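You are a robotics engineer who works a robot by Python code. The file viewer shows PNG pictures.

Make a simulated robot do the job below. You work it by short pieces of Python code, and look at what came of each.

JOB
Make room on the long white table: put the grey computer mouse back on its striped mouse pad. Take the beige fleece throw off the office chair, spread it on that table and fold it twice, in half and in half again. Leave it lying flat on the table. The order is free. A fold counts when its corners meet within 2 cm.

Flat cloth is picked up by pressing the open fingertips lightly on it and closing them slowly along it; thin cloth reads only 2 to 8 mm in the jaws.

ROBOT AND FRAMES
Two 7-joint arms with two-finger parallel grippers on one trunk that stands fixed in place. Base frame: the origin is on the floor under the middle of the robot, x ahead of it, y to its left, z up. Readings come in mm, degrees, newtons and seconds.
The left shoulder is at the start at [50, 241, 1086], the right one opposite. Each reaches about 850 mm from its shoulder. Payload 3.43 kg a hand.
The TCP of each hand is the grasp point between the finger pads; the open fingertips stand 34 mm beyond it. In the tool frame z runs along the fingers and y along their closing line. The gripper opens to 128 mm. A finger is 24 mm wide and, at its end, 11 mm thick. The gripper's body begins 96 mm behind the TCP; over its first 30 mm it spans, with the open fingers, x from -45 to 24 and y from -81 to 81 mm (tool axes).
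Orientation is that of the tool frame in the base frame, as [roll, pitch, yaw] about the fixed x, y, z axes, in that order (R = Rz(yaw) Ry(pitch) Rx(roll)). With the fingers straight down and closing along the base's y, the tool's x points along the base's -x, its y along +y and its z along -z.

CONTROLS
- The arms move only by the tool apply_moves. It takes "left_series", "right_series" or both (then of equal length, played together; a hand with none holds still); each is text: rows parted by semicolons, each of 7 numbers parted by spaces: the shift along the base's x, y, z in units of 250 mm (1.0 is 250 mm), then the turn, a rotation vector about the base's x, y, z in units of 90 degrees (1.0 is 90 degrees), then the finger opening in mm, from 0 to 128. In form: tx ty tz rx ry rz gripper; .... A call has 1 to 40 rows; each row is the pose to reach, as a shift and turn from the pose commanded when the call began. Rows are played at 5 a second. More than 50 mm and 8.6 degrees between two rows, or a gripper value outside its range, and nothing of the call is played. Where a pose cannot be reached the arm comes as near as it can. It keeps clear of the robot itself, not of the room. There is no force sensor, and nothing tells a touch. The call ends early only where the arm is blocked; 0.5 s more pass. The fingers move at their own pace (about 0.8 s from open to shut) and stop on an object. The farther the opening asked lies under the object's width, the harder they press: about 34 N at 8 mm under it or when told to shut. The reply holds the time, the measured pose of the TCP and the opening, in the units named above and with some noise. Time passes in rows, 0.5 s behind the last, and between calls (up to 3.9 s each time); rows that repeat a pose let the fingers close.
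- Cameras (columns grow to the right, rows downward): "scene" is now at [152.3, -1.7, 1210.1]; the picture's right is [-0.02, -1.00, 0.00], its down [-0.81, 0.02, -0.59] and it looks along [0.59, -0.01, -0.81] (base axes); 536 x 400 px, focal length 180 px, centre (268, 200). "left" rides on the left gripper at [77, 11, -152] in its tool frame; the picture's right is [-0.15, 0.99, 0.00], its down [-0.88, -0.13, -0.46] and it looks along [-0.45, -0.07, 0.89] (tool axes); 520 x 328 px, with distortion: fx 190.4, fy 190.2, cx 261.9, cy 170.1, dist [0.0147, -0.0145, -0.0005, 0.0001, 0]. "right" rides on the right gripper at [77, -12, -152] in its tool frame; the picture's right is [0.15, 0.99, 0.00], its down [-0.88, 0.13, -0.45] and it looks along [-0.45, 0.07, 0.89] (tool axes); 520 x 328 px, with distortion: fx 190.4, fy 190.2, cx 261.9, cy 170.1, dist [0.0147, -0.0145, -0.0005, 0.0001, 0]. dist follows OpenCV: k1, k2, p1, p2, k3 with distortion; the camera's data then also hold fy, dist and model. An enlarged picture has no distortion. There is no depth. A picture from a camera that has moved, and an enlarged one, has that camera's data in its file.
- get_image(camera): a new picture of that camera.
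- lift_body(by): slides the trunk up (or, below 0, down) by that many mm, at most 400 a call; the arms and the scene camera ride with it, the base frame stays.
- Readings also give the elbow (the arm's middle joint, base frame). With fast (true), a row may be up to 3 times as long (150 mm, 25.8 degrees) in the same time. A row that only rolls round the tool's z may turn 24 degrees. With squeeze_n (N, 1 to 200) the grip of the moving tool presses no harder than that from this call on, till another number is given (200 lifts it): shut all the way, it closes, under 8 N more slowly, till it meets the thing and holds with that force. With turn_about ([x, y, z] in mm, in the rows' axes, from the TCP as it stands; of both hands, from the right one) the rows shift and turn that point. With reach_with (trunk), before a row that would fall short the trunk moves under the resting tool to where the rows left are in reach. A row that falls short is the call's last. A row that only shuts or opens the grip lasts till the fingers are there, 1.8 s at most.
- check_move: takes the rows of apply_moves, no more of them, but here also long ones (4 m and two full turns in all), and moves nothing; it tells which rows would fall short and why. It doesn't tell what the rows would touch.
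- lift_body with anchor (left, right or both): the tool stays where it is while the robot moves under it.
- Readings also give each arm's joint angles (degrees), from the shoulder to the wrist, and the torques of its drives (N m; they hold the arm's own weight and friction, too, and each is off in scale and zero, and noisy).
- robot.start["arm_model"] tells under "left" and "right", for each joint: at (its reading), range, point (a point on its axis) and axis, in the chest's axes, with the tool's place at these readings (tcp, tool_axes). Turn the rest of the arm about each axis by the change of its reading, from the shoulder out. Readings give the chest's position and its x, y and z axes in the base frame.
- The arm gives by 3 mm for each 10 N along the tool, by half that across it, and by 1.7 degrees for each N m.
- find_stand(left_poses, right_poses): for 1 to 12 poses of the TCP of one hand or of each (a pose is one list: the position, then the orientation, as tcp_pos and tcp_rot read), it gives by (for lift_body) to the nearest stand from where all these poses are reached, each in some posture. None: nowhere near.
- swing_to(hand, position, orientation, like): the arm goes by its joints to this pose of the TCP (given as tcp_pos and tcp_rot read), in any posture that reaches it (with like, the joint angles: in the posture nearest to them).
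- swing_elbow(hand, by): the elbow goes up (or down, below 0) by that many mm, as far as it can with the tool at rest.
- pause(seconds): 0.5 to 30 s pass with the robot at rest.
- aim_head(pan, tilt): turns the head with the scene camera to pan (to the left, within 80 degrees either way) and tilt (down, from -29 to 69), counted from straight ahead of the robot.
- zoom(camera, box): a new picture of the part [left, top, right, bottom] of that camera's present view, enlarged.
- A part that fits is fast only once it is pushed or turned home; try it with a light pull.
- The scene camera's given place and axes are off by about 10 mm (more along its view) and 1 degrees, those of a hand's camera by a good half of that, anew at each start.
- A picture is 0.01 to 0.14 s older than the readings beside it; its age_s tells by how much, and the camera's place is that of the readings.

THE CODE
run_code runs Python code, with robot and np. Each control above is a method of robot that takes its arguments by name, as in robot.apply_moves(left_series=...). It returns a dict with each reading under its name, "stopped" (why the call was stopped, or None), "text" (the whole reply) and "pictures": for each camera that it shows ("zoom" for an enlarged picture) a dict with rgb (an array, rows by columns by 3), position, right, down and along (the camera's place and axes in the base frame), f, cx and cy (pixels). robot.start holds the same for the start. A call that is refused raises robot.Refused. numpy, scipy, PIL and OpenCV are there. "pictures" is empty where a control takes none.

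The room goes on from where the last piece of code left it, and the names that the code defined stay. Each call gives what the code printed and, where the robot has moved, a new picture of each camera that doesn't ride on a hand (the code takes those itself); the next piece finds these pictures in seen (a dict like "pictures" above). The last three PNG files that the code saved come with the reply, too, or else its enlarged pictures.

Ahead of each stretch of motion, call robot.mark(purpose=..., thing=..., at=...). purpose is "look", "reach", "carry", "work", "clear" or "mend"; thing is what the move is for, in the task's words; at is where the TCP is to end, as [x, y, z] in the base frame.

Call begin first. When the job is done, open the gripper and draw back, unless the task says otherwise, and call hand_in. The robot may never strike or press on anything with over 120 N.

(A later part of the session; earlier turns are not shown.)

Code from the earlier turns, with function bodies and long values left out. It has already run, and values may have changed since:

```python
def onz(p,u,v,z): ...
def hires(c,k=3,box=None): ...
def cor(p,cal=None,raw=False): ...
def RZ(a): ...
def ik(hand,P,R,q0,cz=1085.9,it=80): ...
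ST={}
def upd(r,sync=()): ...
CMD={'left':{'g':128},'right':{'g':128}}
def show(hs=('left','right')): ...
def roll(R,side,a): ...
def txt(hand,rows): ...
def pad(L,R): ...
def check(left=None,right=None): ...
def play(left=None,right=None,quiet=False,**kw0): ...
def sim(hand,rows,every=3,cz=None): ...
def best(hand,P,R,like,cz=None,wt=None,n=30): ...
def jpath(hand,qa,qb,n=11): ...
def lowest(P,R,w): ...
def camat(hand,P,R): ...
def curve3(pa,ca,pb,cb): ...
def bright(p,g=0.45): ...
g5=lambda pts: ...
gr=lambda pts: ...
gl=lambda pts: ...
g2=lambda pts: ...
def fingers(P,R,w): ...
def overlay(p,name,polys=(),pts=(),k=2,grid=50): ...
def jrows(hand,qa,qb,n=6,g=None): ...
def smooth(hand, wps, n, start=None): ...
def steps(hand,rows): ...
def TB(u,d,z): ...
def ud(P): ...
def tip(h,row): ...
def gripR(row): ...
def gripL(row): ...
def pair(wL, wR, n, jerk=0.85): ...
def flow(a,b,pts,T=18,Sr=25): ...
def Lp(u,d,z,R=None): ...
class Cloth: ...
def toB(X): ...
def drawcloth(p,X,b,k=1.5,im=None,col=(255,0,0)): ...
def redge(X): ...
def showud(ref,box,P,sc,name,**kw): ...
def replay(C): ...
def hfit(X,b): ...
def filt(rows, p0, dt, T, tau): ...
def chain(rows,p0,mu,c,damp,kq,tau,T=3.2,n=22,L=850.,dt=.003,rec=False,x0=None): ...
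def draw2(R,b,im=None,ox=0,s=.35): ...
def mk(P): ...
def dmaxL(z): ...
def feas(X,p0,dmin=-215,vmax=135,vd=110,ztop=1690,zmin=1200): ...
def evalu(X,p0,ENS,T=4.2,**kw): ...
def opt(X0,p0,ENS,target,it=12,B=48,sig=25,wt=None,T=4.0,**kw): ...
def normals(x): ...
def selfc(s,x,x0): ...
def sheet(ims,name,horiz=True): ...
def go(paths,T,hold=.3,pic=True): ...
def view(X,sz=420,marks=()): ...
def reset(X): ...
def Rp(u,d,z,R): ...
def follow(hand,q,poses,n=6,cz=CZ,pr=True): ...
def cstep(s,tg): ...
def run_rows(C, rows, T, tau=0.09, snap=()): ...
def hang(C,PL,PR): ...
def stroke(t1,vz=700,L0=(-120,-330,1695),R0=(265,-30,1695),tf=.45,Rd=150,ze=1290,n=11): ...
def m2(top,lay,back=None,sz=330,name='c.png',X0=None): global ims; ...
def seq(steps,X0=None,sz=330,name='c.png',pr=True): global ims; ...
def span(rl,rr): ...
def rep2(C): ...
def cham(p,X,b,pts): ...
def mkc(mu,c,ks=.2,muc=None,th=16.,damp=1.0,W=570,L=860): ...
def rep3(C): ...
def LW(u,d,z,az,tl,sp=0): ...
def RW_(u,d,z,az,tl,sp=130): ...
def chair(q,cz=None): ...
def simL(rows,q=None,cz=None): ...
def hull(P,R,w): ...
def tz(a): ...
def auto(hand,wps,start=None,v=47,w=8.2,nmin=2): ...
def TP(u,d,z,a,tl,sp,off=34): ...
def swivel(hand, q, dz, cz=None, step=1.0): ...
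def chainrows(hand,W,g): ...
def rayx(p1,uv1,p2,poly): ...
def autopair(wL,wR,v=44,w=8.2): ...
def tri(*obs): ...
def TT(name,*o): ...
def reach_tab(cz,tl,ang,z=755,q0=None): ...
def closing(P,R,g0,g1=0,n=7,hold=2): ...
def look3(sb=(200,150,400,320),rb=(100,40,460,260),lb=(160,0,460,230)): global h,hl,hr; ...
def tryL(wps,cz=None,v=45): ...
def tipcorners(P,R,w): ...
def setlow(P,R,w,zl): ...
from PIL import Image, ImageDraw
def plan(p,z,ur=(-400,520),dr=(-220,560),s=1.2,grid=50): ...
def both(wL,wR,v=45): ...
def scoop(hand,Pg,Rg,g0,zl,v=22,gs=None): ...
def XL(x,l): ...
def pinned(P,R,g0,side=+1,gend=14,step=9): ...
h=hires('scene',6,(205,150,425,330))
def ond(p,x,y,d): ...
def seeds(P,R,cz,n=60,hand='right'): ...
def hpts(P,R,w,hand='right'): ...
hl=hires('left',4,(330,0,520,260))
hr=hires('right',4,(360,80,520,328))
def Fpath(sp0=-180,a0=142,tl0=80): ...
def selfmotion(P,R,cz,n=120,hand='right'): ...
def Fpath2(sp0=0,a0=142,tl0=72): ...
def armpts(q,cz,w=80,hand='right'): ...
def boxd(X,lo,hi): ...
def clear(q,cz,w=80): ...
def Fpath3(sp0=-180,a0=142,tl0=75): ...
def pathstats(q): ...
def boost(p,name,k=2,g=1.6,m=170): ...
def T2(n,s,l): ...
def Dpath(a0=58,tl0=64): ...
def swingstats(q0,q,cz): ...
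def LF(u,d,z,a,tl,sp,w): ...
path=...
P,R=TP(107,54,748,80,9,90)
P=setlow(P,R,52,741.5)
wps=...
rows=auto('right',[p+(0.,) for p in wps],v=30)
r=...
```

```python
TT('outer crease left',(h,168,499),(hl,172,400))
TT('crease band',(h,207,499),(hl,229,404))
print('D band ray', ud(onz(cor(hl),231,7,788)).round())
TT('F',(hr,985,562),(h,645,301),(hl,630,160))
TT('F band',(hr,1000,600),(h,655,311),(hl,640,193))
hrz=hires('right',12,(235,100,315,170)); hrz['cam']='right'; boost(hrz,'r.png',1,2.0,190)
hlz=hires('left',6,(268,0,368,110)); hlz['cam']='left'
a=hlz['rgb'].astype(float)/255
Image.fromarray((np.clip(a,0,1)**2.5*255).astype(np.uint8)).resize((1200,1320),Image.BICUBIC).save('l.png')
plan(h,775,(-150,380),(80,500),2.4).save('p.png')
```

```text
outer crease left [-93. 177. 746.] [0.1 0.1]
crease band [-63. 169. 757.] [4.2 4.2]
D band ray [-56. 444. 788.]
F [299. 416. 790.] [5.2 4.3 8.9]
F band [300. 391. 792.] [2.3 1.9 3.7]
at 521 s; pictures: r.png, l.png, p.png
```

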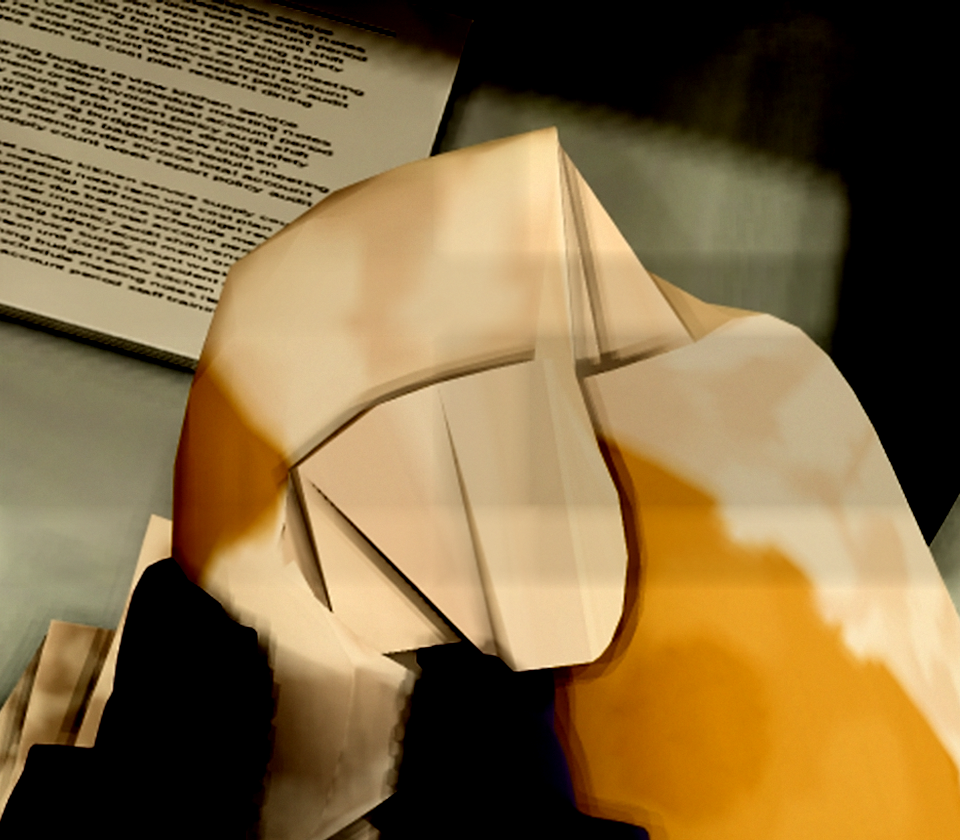

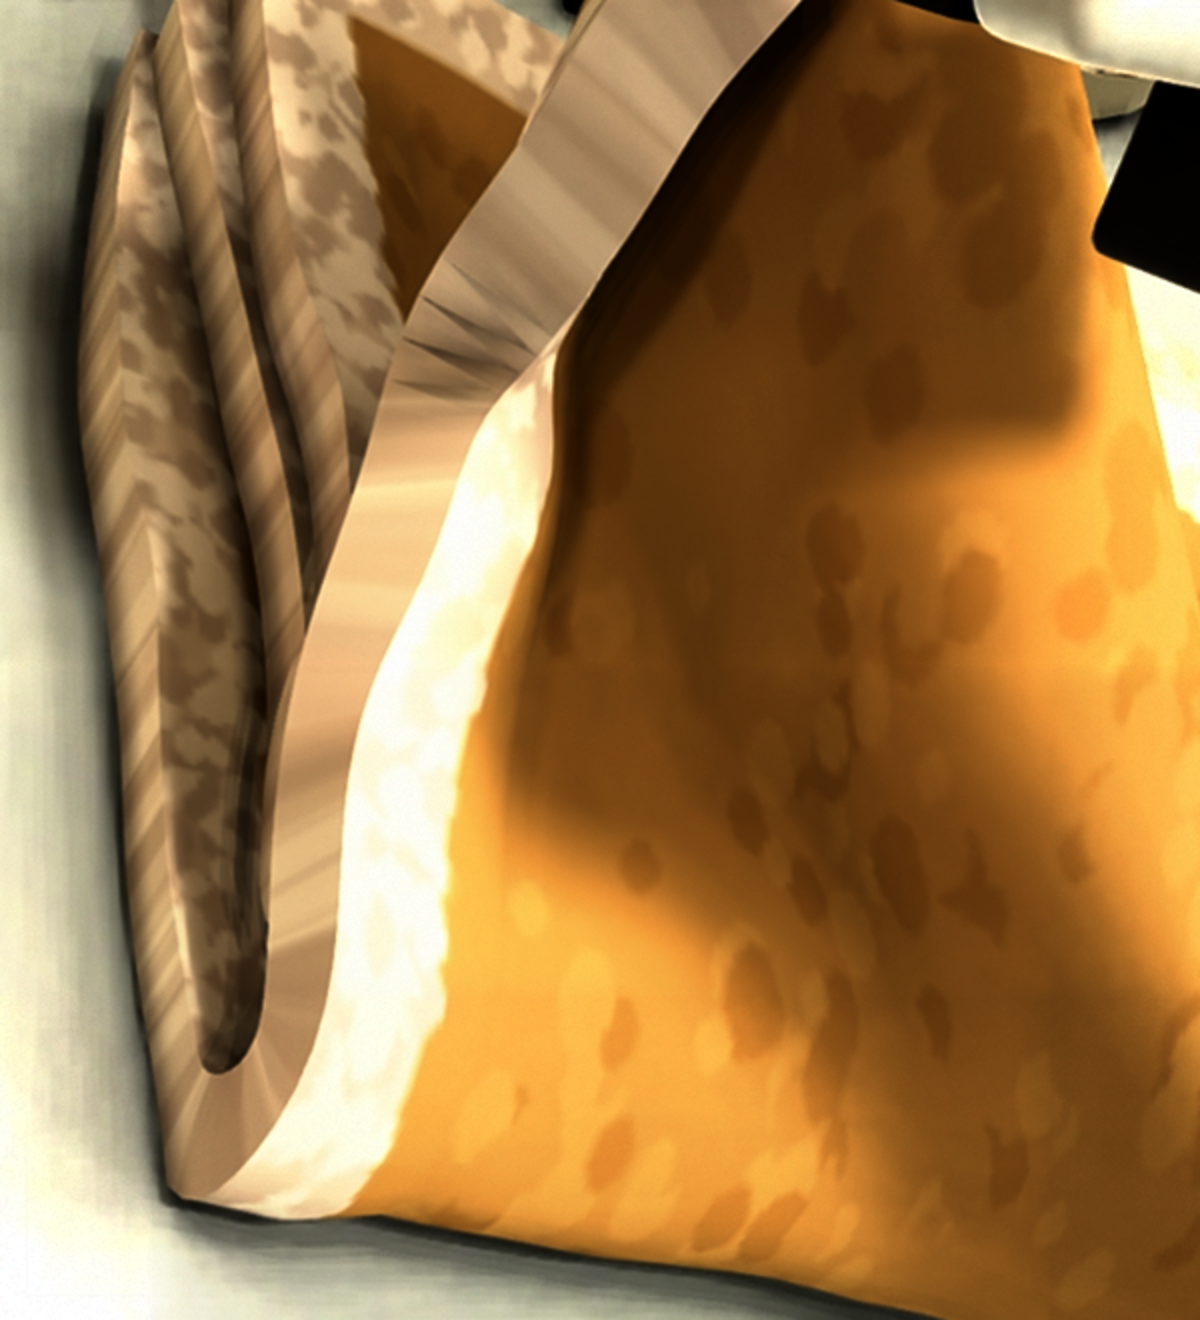

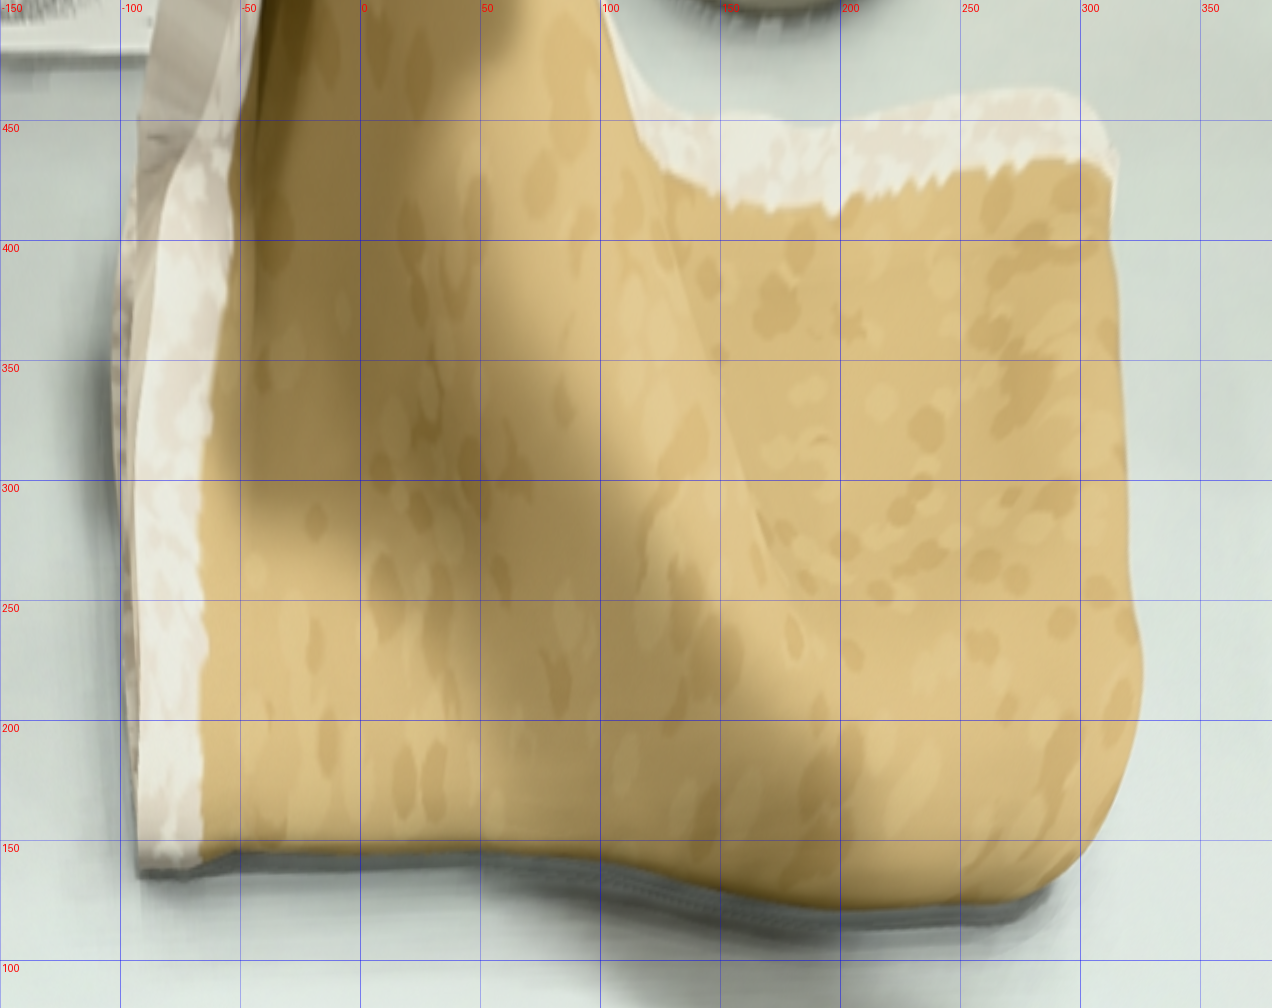

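```python
wps=[TP(-42,392,868,98,59,-6),TP(-40,412,832,98,61,-12),TP(-38,415,818,97,61,-15)]
rows=auto('right',[p+(0.,) for p in wps],v=20)
r=check(right=rows)
if 'every row' in r['text']:
    robot.mark(purpose='work',thing='beige fleece throw',at=[float(x) for x in rows[-1][0]])
    r=play(right=rows)
    look3((245,140,415,290),(150,60,450,260),(260,0,420,130))
```

```text
check 10 : every row is in reach
right [ 708.6 -660.   834. ] [155.6 -57.8  -9.6] w 13.1 q [  89.   50. -113.   43.   48.  -29. -124.] el [ 264. -469. 1027.]
chest 1038.7 t 523.8
at 524 s; pictures: scene, r.png, s.png, l.png
```

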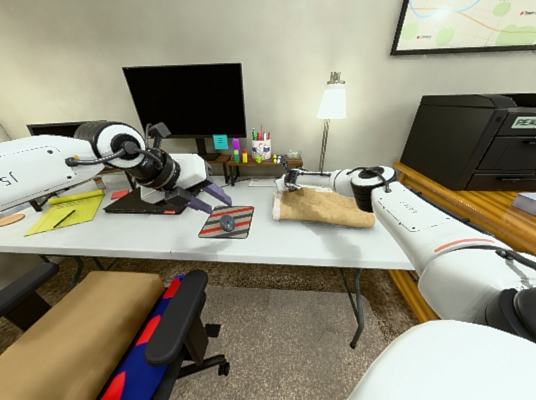

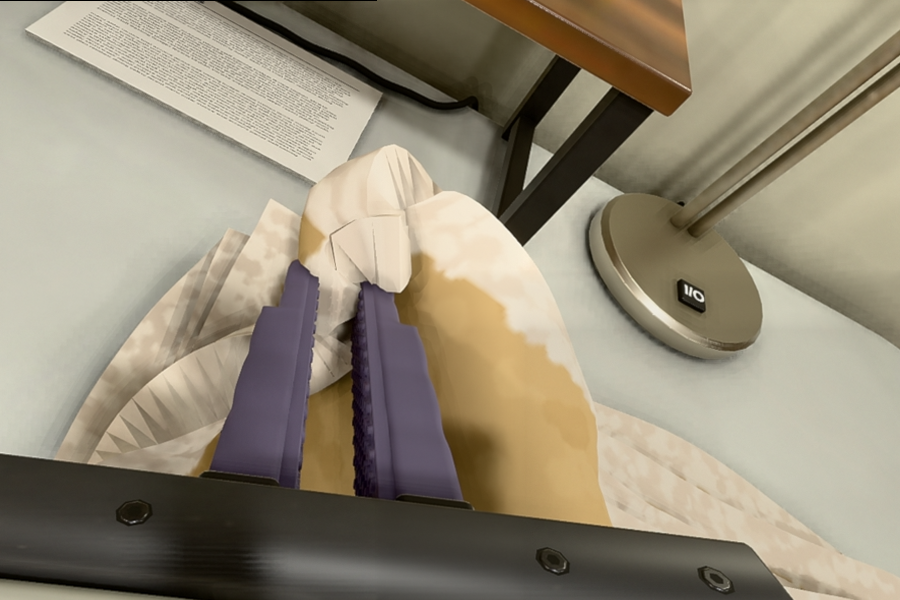

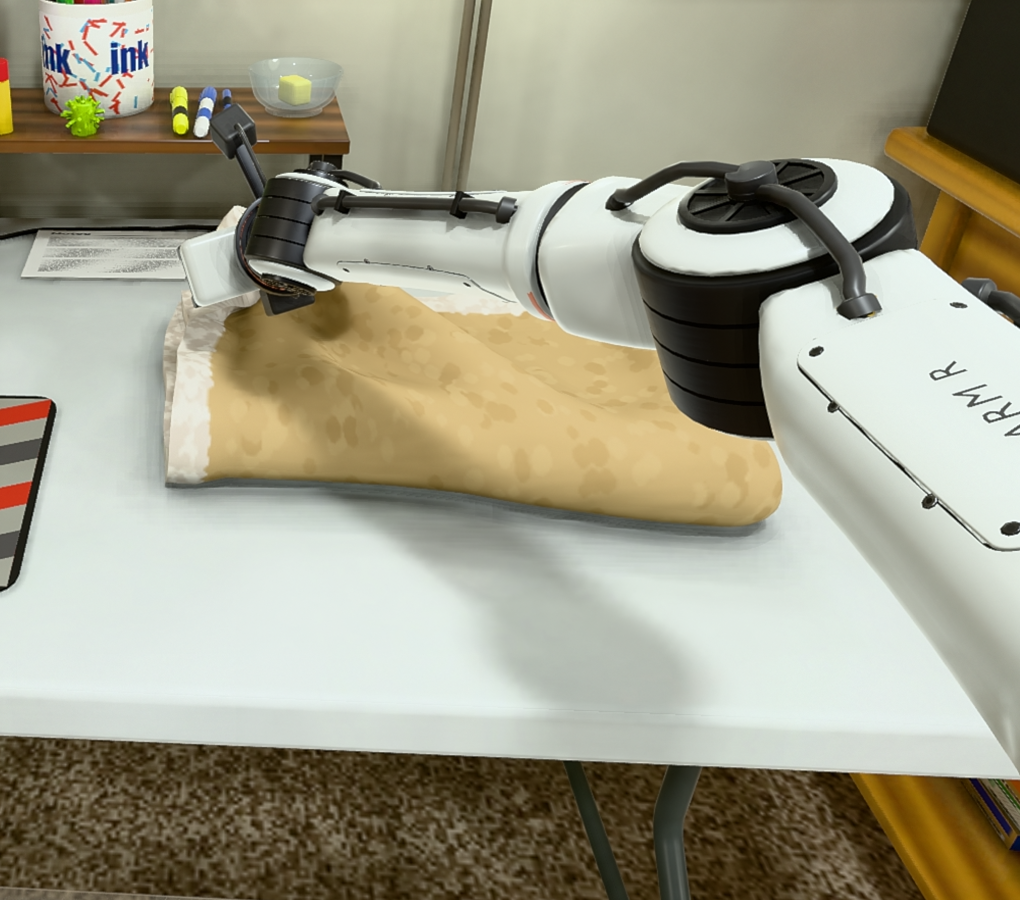

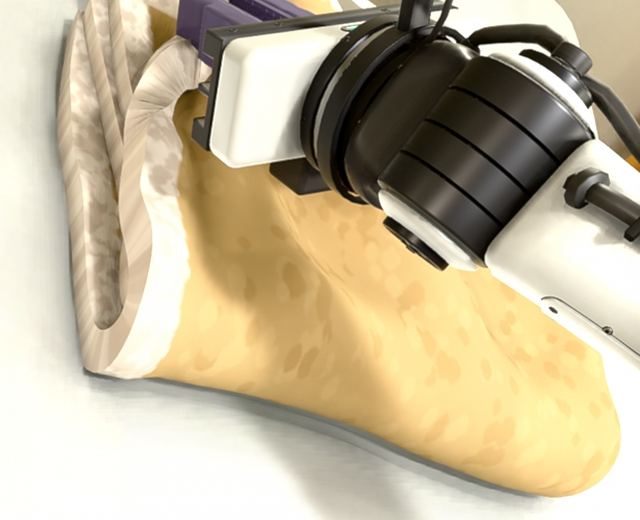

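```python
print('D',ud(onz(cor(hr),270,199,787)).round(),'A',ud(onz(cor(hr),228,229,773)).round())
P,R=CMD['right']['P'],CMD['right']['R']
rows=[]
for g in (22,34,46,58):
    rows.append((P-R[:,1]*(g-13)/2+np.array([0,0,(g-13)*0.22]),R,float(g)))
Pe=rows[-1][0]; print(tipcorners(Pe,R,58)[:,2].min())
rows+=[rows[-1]]
eu=TB(1,0,0)-TB(0,0,0)
rows+=auto('right',[(Pe+np.array([0,0,18.])-eu*14,R,58.),(Pe+np.array([0,0,50.])-eu*26-R[:,2]*14,R,58.),TP(-20,320,925,95,54,0)+(62.,)],start=rows[-1],v=32)
r=check(right=rows)
if 'every row' in r['text']:
    robot.mark(purpose='clear',thing='beige fleece throw',at=[float(x) for x in rows[-1][0]])
    r=play(right=rows)
    look3((245,160,415,290),(120,40,520,290),(240,0,440,190))
```

```text
D [-80. 471. 787.] A [-92. 455. 773.]
803.6141720009581
check 16 : every row is in reach
right [ 630.2 -606.2  945.3] [-179.8  -54.1  -40. ] w 62.4 q [ 111.   66. -112.   78.   52.  -58. -116.] el [ 183. -518. 1083.]
chest 1038.7 t 527.5
at 527 s; pictures: scene, r.png, s.png, l.png
```

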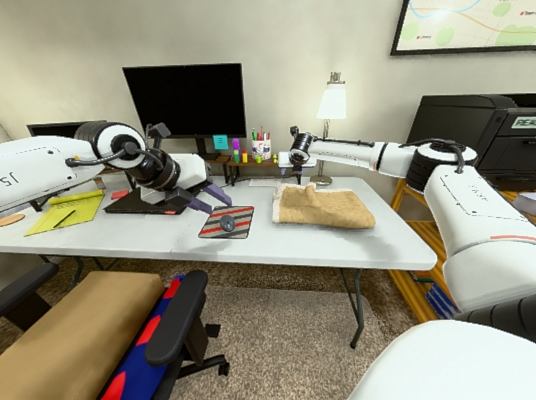

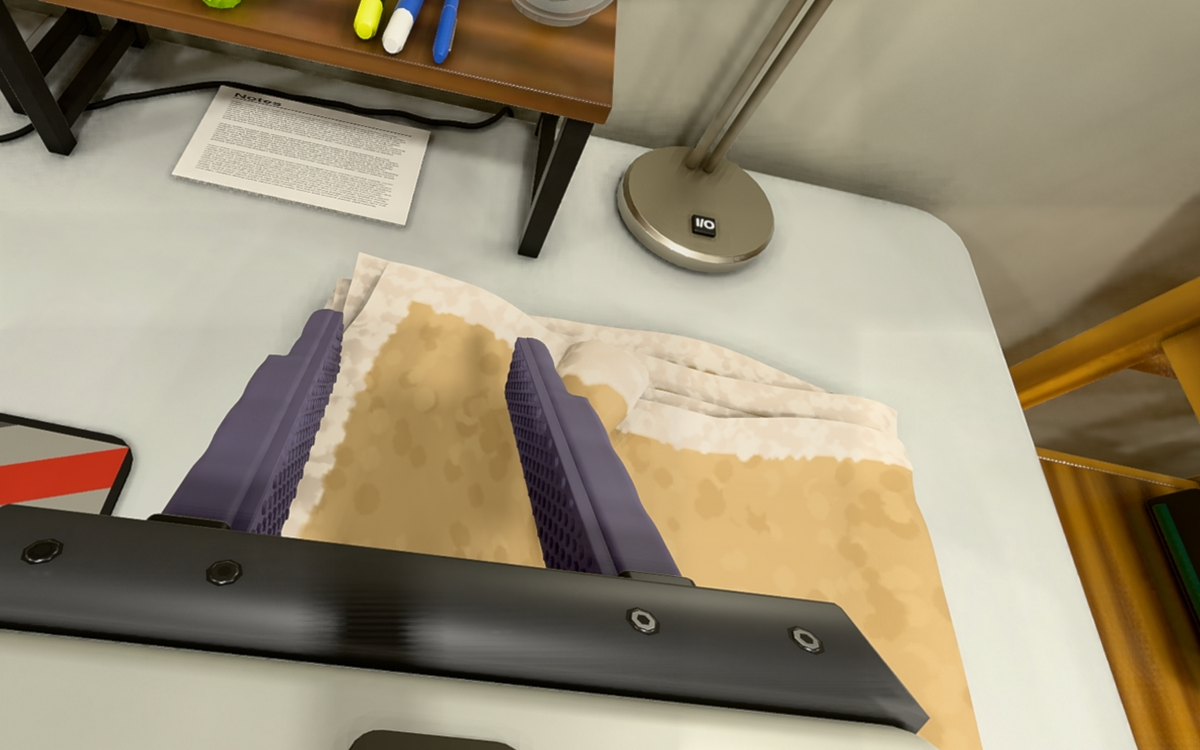

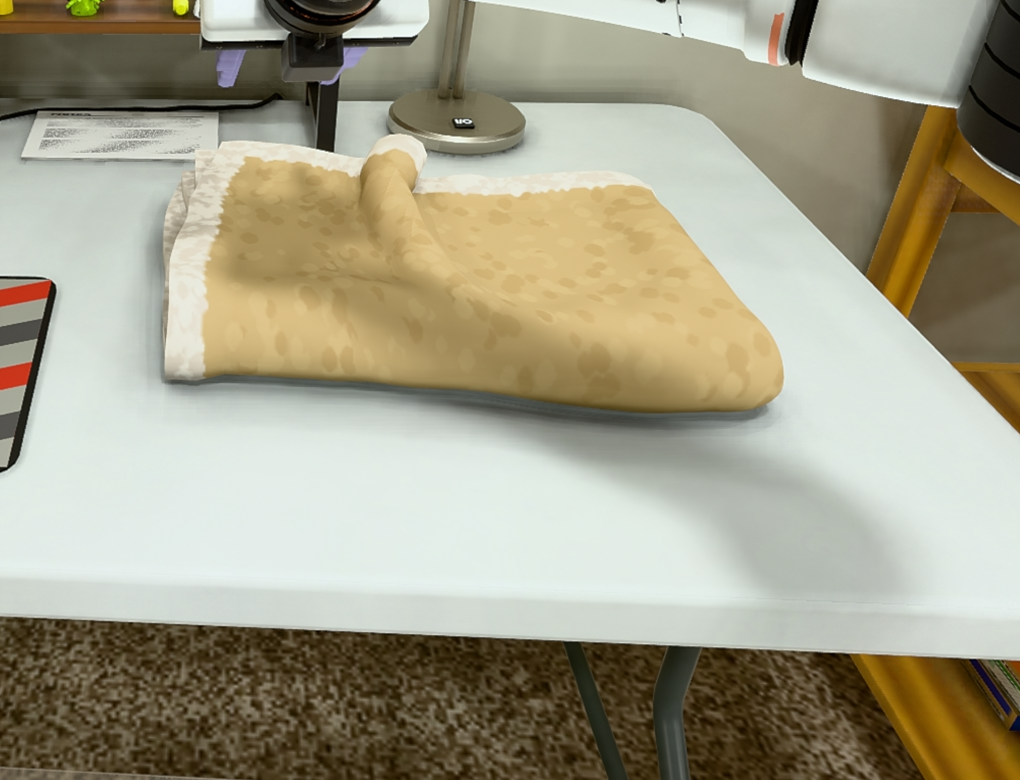

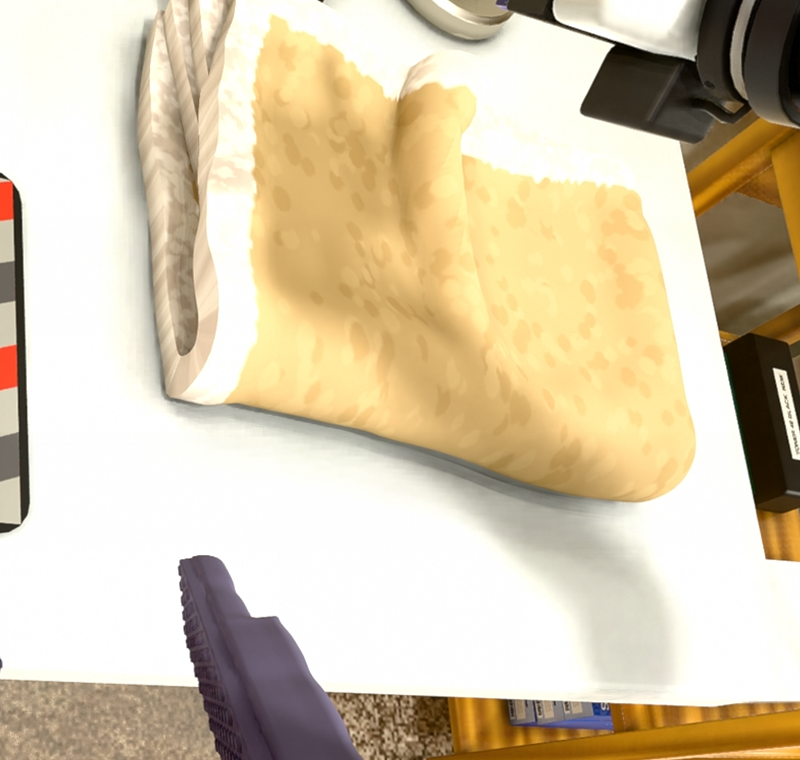

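```python
TT('C',(hr,390,262),(h,219,142))
TT('C band',(hr,412,302),(h,246,157),(hl,274,16))
TT('D',(hr,359,252),(h,195,150))
TT('A',(hr,337,280),(h,183,172))
hrz=hires('right',10,(380,150,450,220)); hrz['cam']='right'; boost(hrz,'r.png',1,2.2,190)
hz=hires('scene',6,(335,180,365,205)); hz['cam']='scene'; boost(hz,'s.png',4,2.0,190)
plan(hr,795,(-150,380),(280,520),2.4).save('p.png')
```

```text
C [-57. 456. 802.] [1.8 1.8]
C band [-35. 426. 803.] [0.5 0.9 0.8]
D [-80. 471. 788.] [0.3 0.3]
A [-92. 453. 774.] [0.4 0.4]
at 527 s; pictures: r.png, s.png, p.png
```

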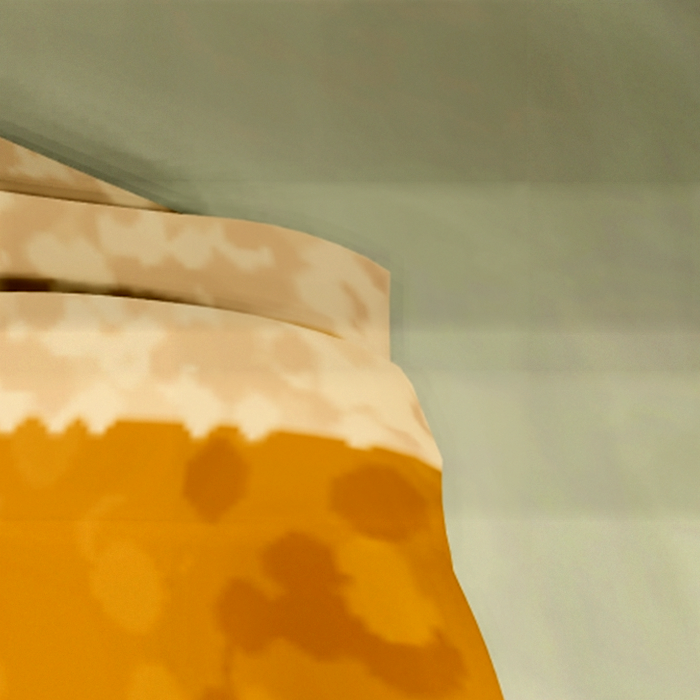

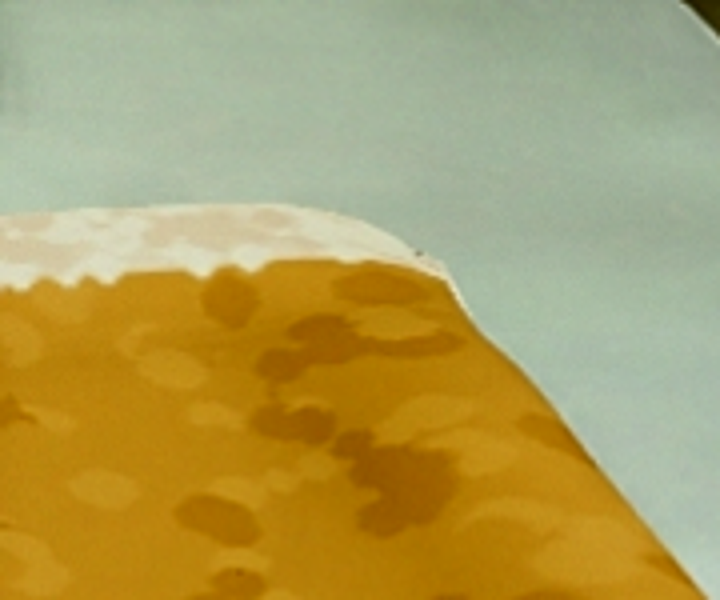

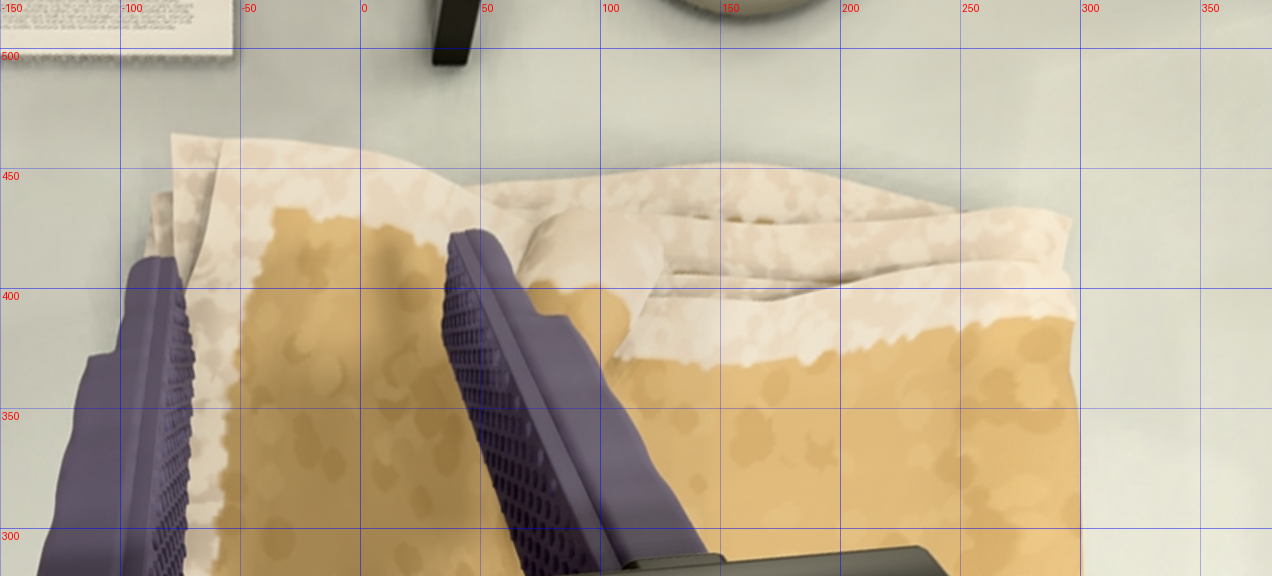

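```python
rows=auto('right',[TP(140,315,915,88,52,4)+(64.,),TP(285,335,870,82,52,10)+(66.,)],v=42)
r=check(right=rows)
q=ST['right']['q']
for p,R_,g in rows[::3]+rows[-1:]:
    q,a,b=ik('right',p,R_,q,ST['cz']); print(q.round(),clear(q,ST['cz'],g), ud(hpts(p,R_,g))[:,1].max().round())
if 'every row' in r['text']:
    robot.mark(purpose='reach',thing='beige fleece throw',at=[float(x) for x in TP(280,372,795,82,54,10)[0]])
    r=play(right=rows)
    look3((245,160,415,290),(0,20,440,290),(240,0,440,190))
```

```text
check 14 : every row is in reach
[ 111.   66. -112.   78.   52.  -58. -116.] {'tip': [-16, 320, 925], 'table': 174, 'cloth': 137, 'cart': 390} 330.0
[ 113.   72. -112.   81.   51.  -60. -116.] {'tip': [29, 316, 924], 'table': 172, 'cloth': 135, 'cart': 361} 325.0
[ 116.   85. -111.   83.   52.  -60. -121.] {'tip': [137, 315, 915], 'table': 162, 'cloth': 125, 'cart': 303} 325.0
[ 116.   93. -112.   78.   52.  -54. -125.] {'tip': [241, 326, 889], 'table': 133, 'cloth': 96, 'cart': 267} 342.0
[ 115.   94. -113.   73.   54.  -49. -126.] {'tip': [281, 334, 872], 'table': 115, 'cloth': 81, 'cart': 261} 352.0
[ 115.   94. -113.   72.   55.  -49. -126.] {'tip': [285, 335, 870], 'table': 113, 'cloth': 80, 'cart': 261} 353.0
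right [ 431.4 -828.7  891. ] [-166.9  -50.9  -69.4] w 66.5 q [ 108.   94. -107.   73.   55.  -48. -126.] el [  48. -552. 1033.]
chest 1038.7 t 530.6
at 531 s; pictures: scene, r.png, s.png, l.png
```

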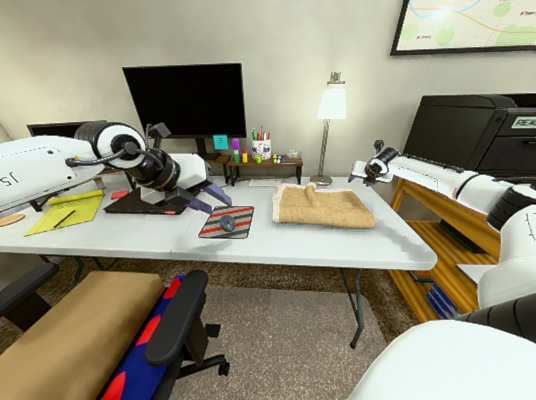

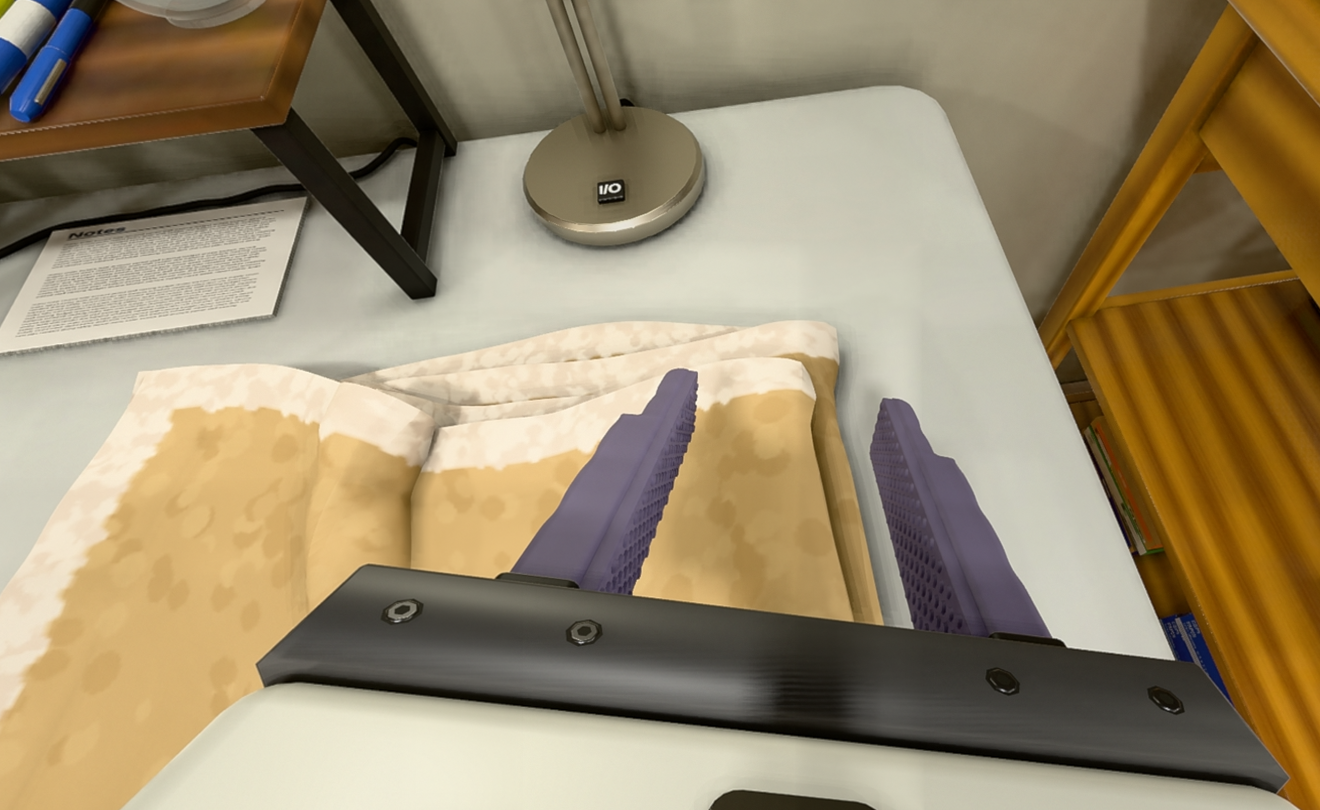

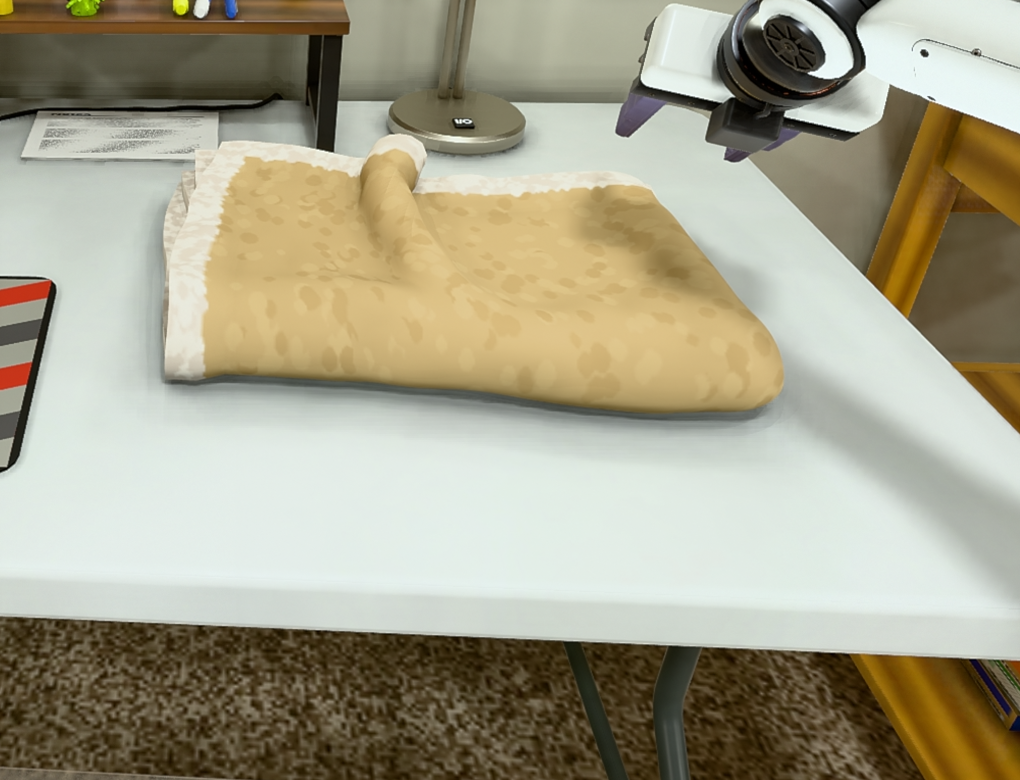

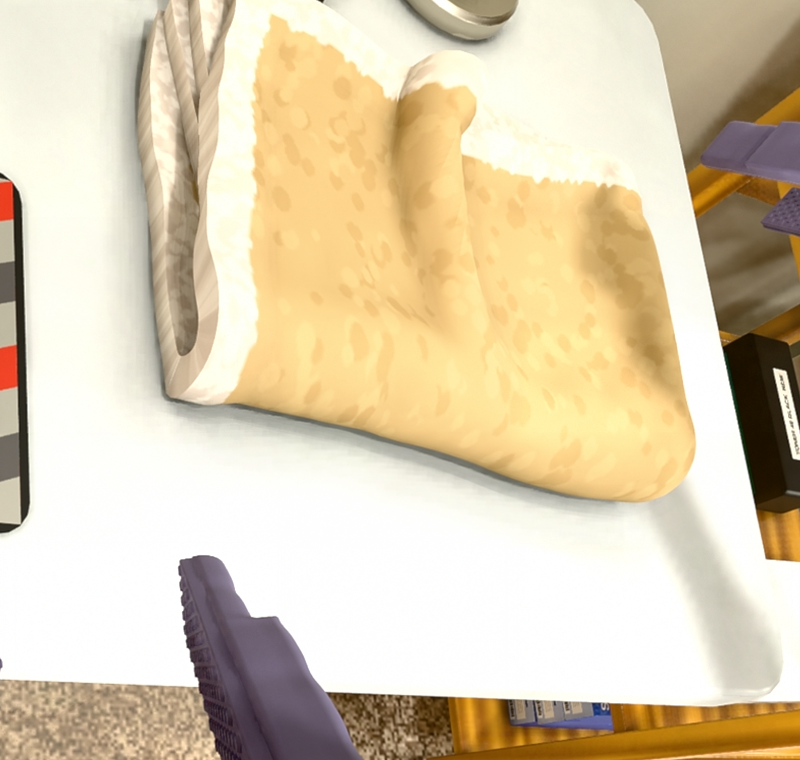

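```python
hrz2=hires('right',10,(225,115,305,215)); hrz2['cam']='right'; boost(hrz2,'r.png',1,2.2,170)
for nm,(x,y,z) in dict(Fc=(803,363,792),Fband=(815,397,790),Fe1=(820,520,790),Fe2=(850,620,790),Bc=(835,328,762),Be1=(838,400,758),Be2=(855,500,758),Be3=(880,620,758)).items():
    print(nm,ud(onz(cor(hr),x,y,z)).round())
TT('spot',(hr,783,410),(hz,380/4,287/4))
TT('spot2',(hr,727,415),(hz,230/4,298/4))
```

```text
Fc [303. 405. 792.]
Fband [306. 384. 790.]
Fe1 [296. 316. 790.]
Fe2 [301. 268. 790.]
Bc [330. 448. 762.]
Be1 [322. 398. 758.]
Be2 [319. 335. 758.]
Be3 [319. 270. 758.]
spot [285. 378. 795.] [3.3 3.3]
spot2 [256. 383. 790.] [2.3 2.3]
at 531 s; pictures: r.png
```

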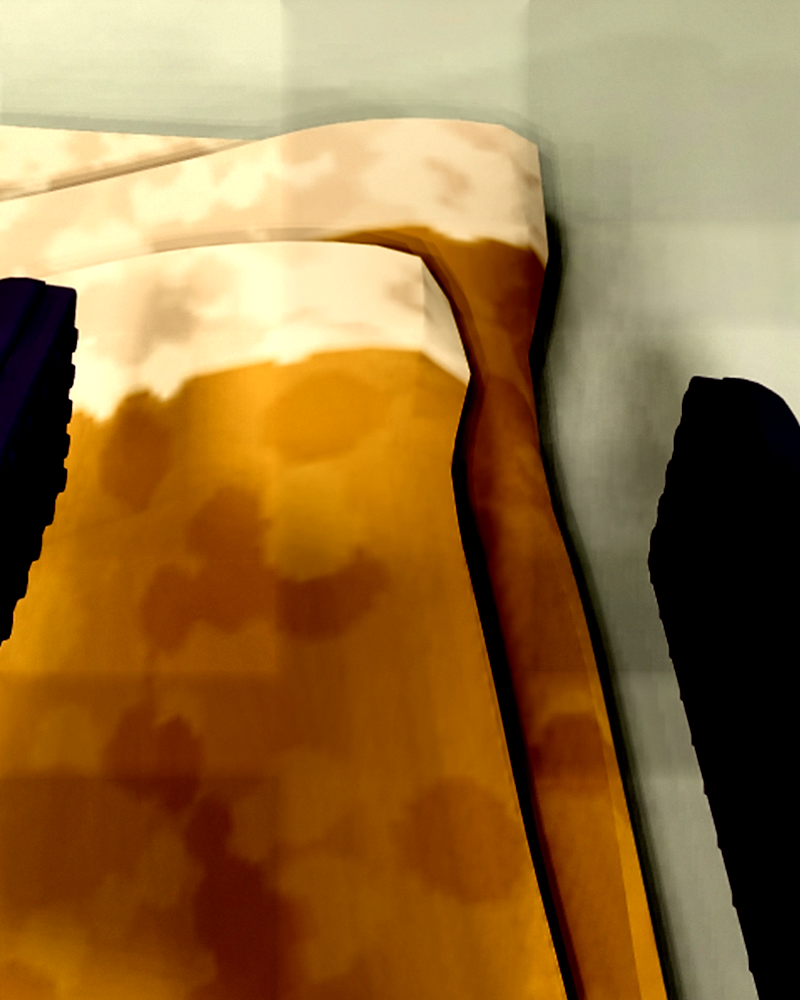

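```python
P,R=TP(285,372,795,86,54,13); P=setlow(P,R,62,775.5); print(ud(tipcorners(P,R,62)).round())
rows=auto('right',[(P+np.array([0,0,34.])-R[:,2]*6,R,62.),(P,R,62.)],v=26)+[(P,R,62.)]
for g in (53,44,35,26,18,0,0):
    gg=max(g,18); rows.append((P-R[:,1]*(62-gg)/2-np.array([0,0,(62-gg)*0.08]),R,float(g)))
print(ud(tipcorners(rows[-1][0],R,18)).round())
r=check(right=rows)
if 'every row' in r['text']:
    r=play(right=rows)
    print(ud(ST['right']['P']+34*ST['right']['R'][:,2]))
    look3((245,160,415,290),(60,40,400,260),(240,0,440,190))
```

```text
[[252. 372. 789.]
 [241. 374. 791.]
 [312. 359. 778.]
 [322. 357. 776.]
 [258. 385. 808.]
 [248. 387. 810.]
 [318. 372. 796.]
 [329. 370. 794.]]
[[252. 372. 785.]
 [241. 374. 787.]
 [269. 368. 782.]
 [280. 366. 780.]
 [258. 385. 804.]
 [248. 387. 806.]
 [276. 381. 801.]
 [286. 379. 799.]]
check 14 : every row is in reach
right [ 473.  -844.   813.2] [-161.7  -52.4  -70.9] w 17.0 q [  95.   84. -116.   58.   61.  -26. -116.] el [  99. -547. 1035.]
chest 1038.7 t 534.3
[263.9  375.93 793.5 ]
at 534 s; pictures: scene, r.png, s.png, l.png
```

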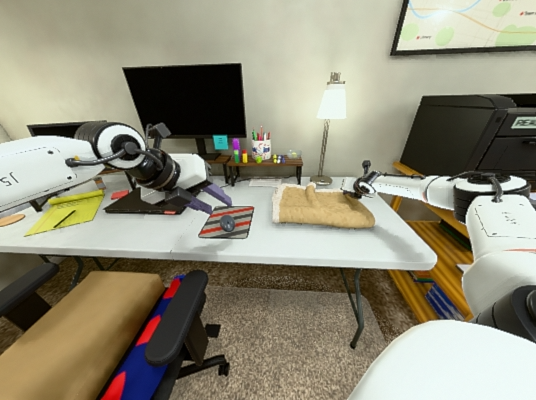

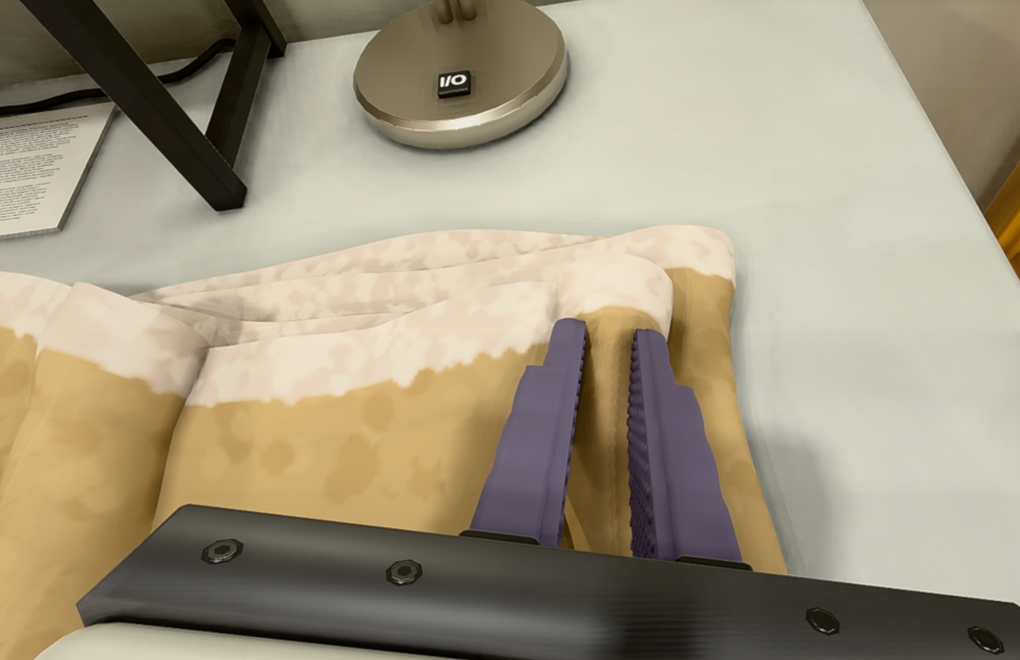

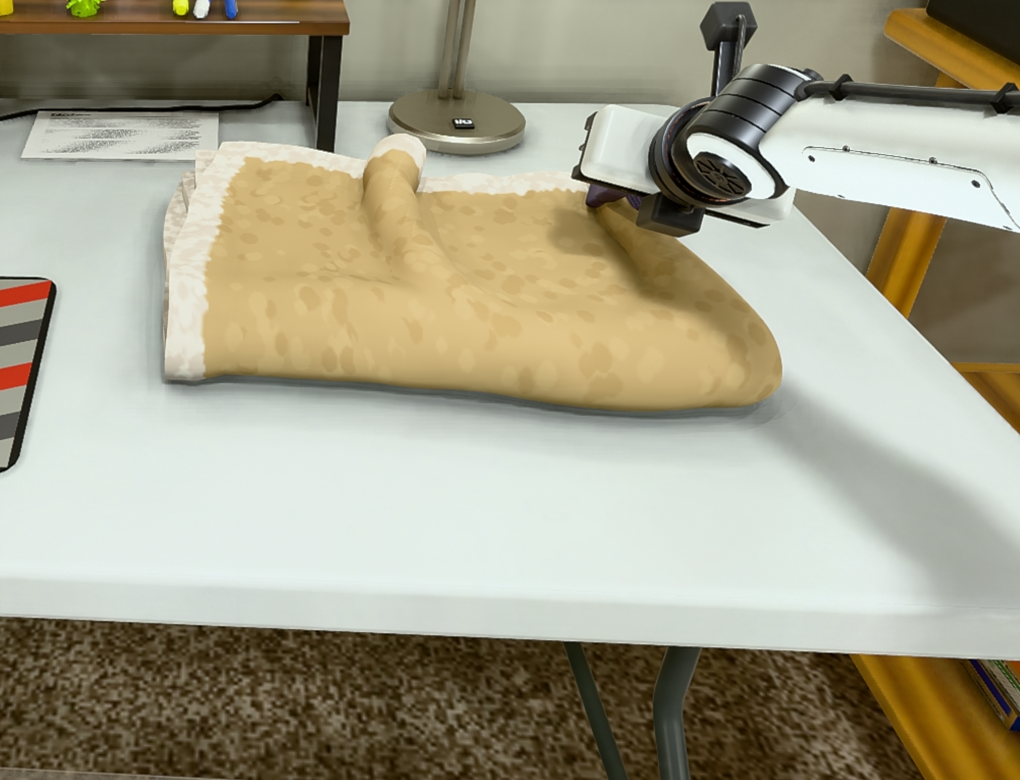

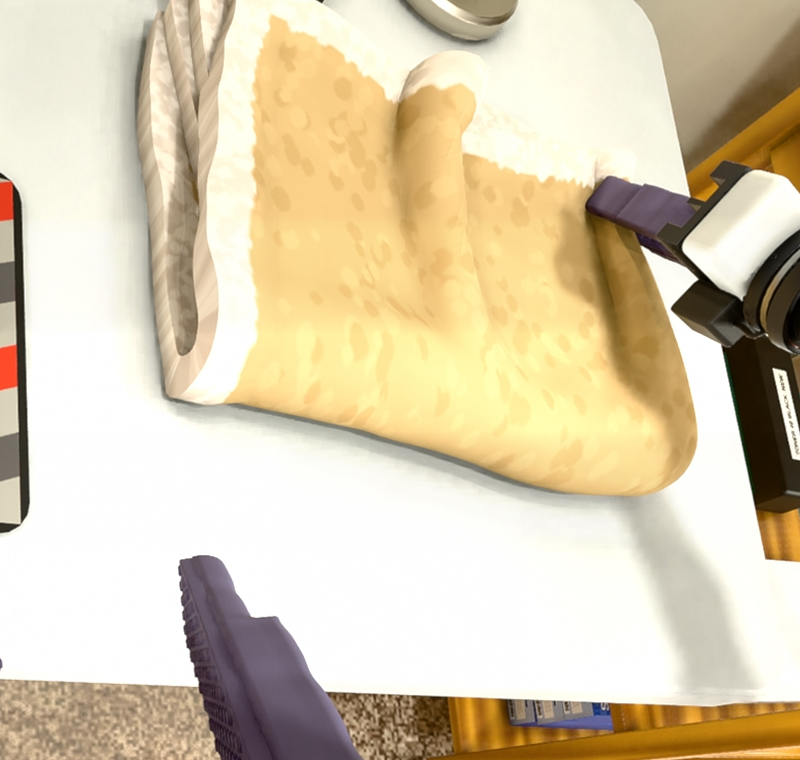

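```python
wps=[TP(266,378,828,85,55,12),TP(278,400,850,83,58,12),TP(292,423,830,81,61,12),TP(294,426,806,80,62,12)]
rows=auto('right',[p+(0.,) for p in wps],v=22)
r=check(right=rows)
if 'every row' in r['text']:
    robot.mark(purpose='work',thing='beige fleece throw',at=[float(x) for x in rows[-1][0]])
    r=play(right=rows)
    print(ud(ST['right']['P']+34*ST['right']['R'][:,2]))
    look3((245,160,415,290),(0,40,400,290),(240,0,440,190))
```

```text
check 11 : every row is in reach
right [ 486.6 -896.8  821.7] [-158.1  -59.8  -79.9] w 16.9 q [  88.   73. -119.   39.   57.  -17. -103.] el [ 155. -534. 1024.]
chest 1038.5 t 536.8
[295.25 424.83 805.83]
at 537 s; pictures: scene, r.png, s.png, l.png
```

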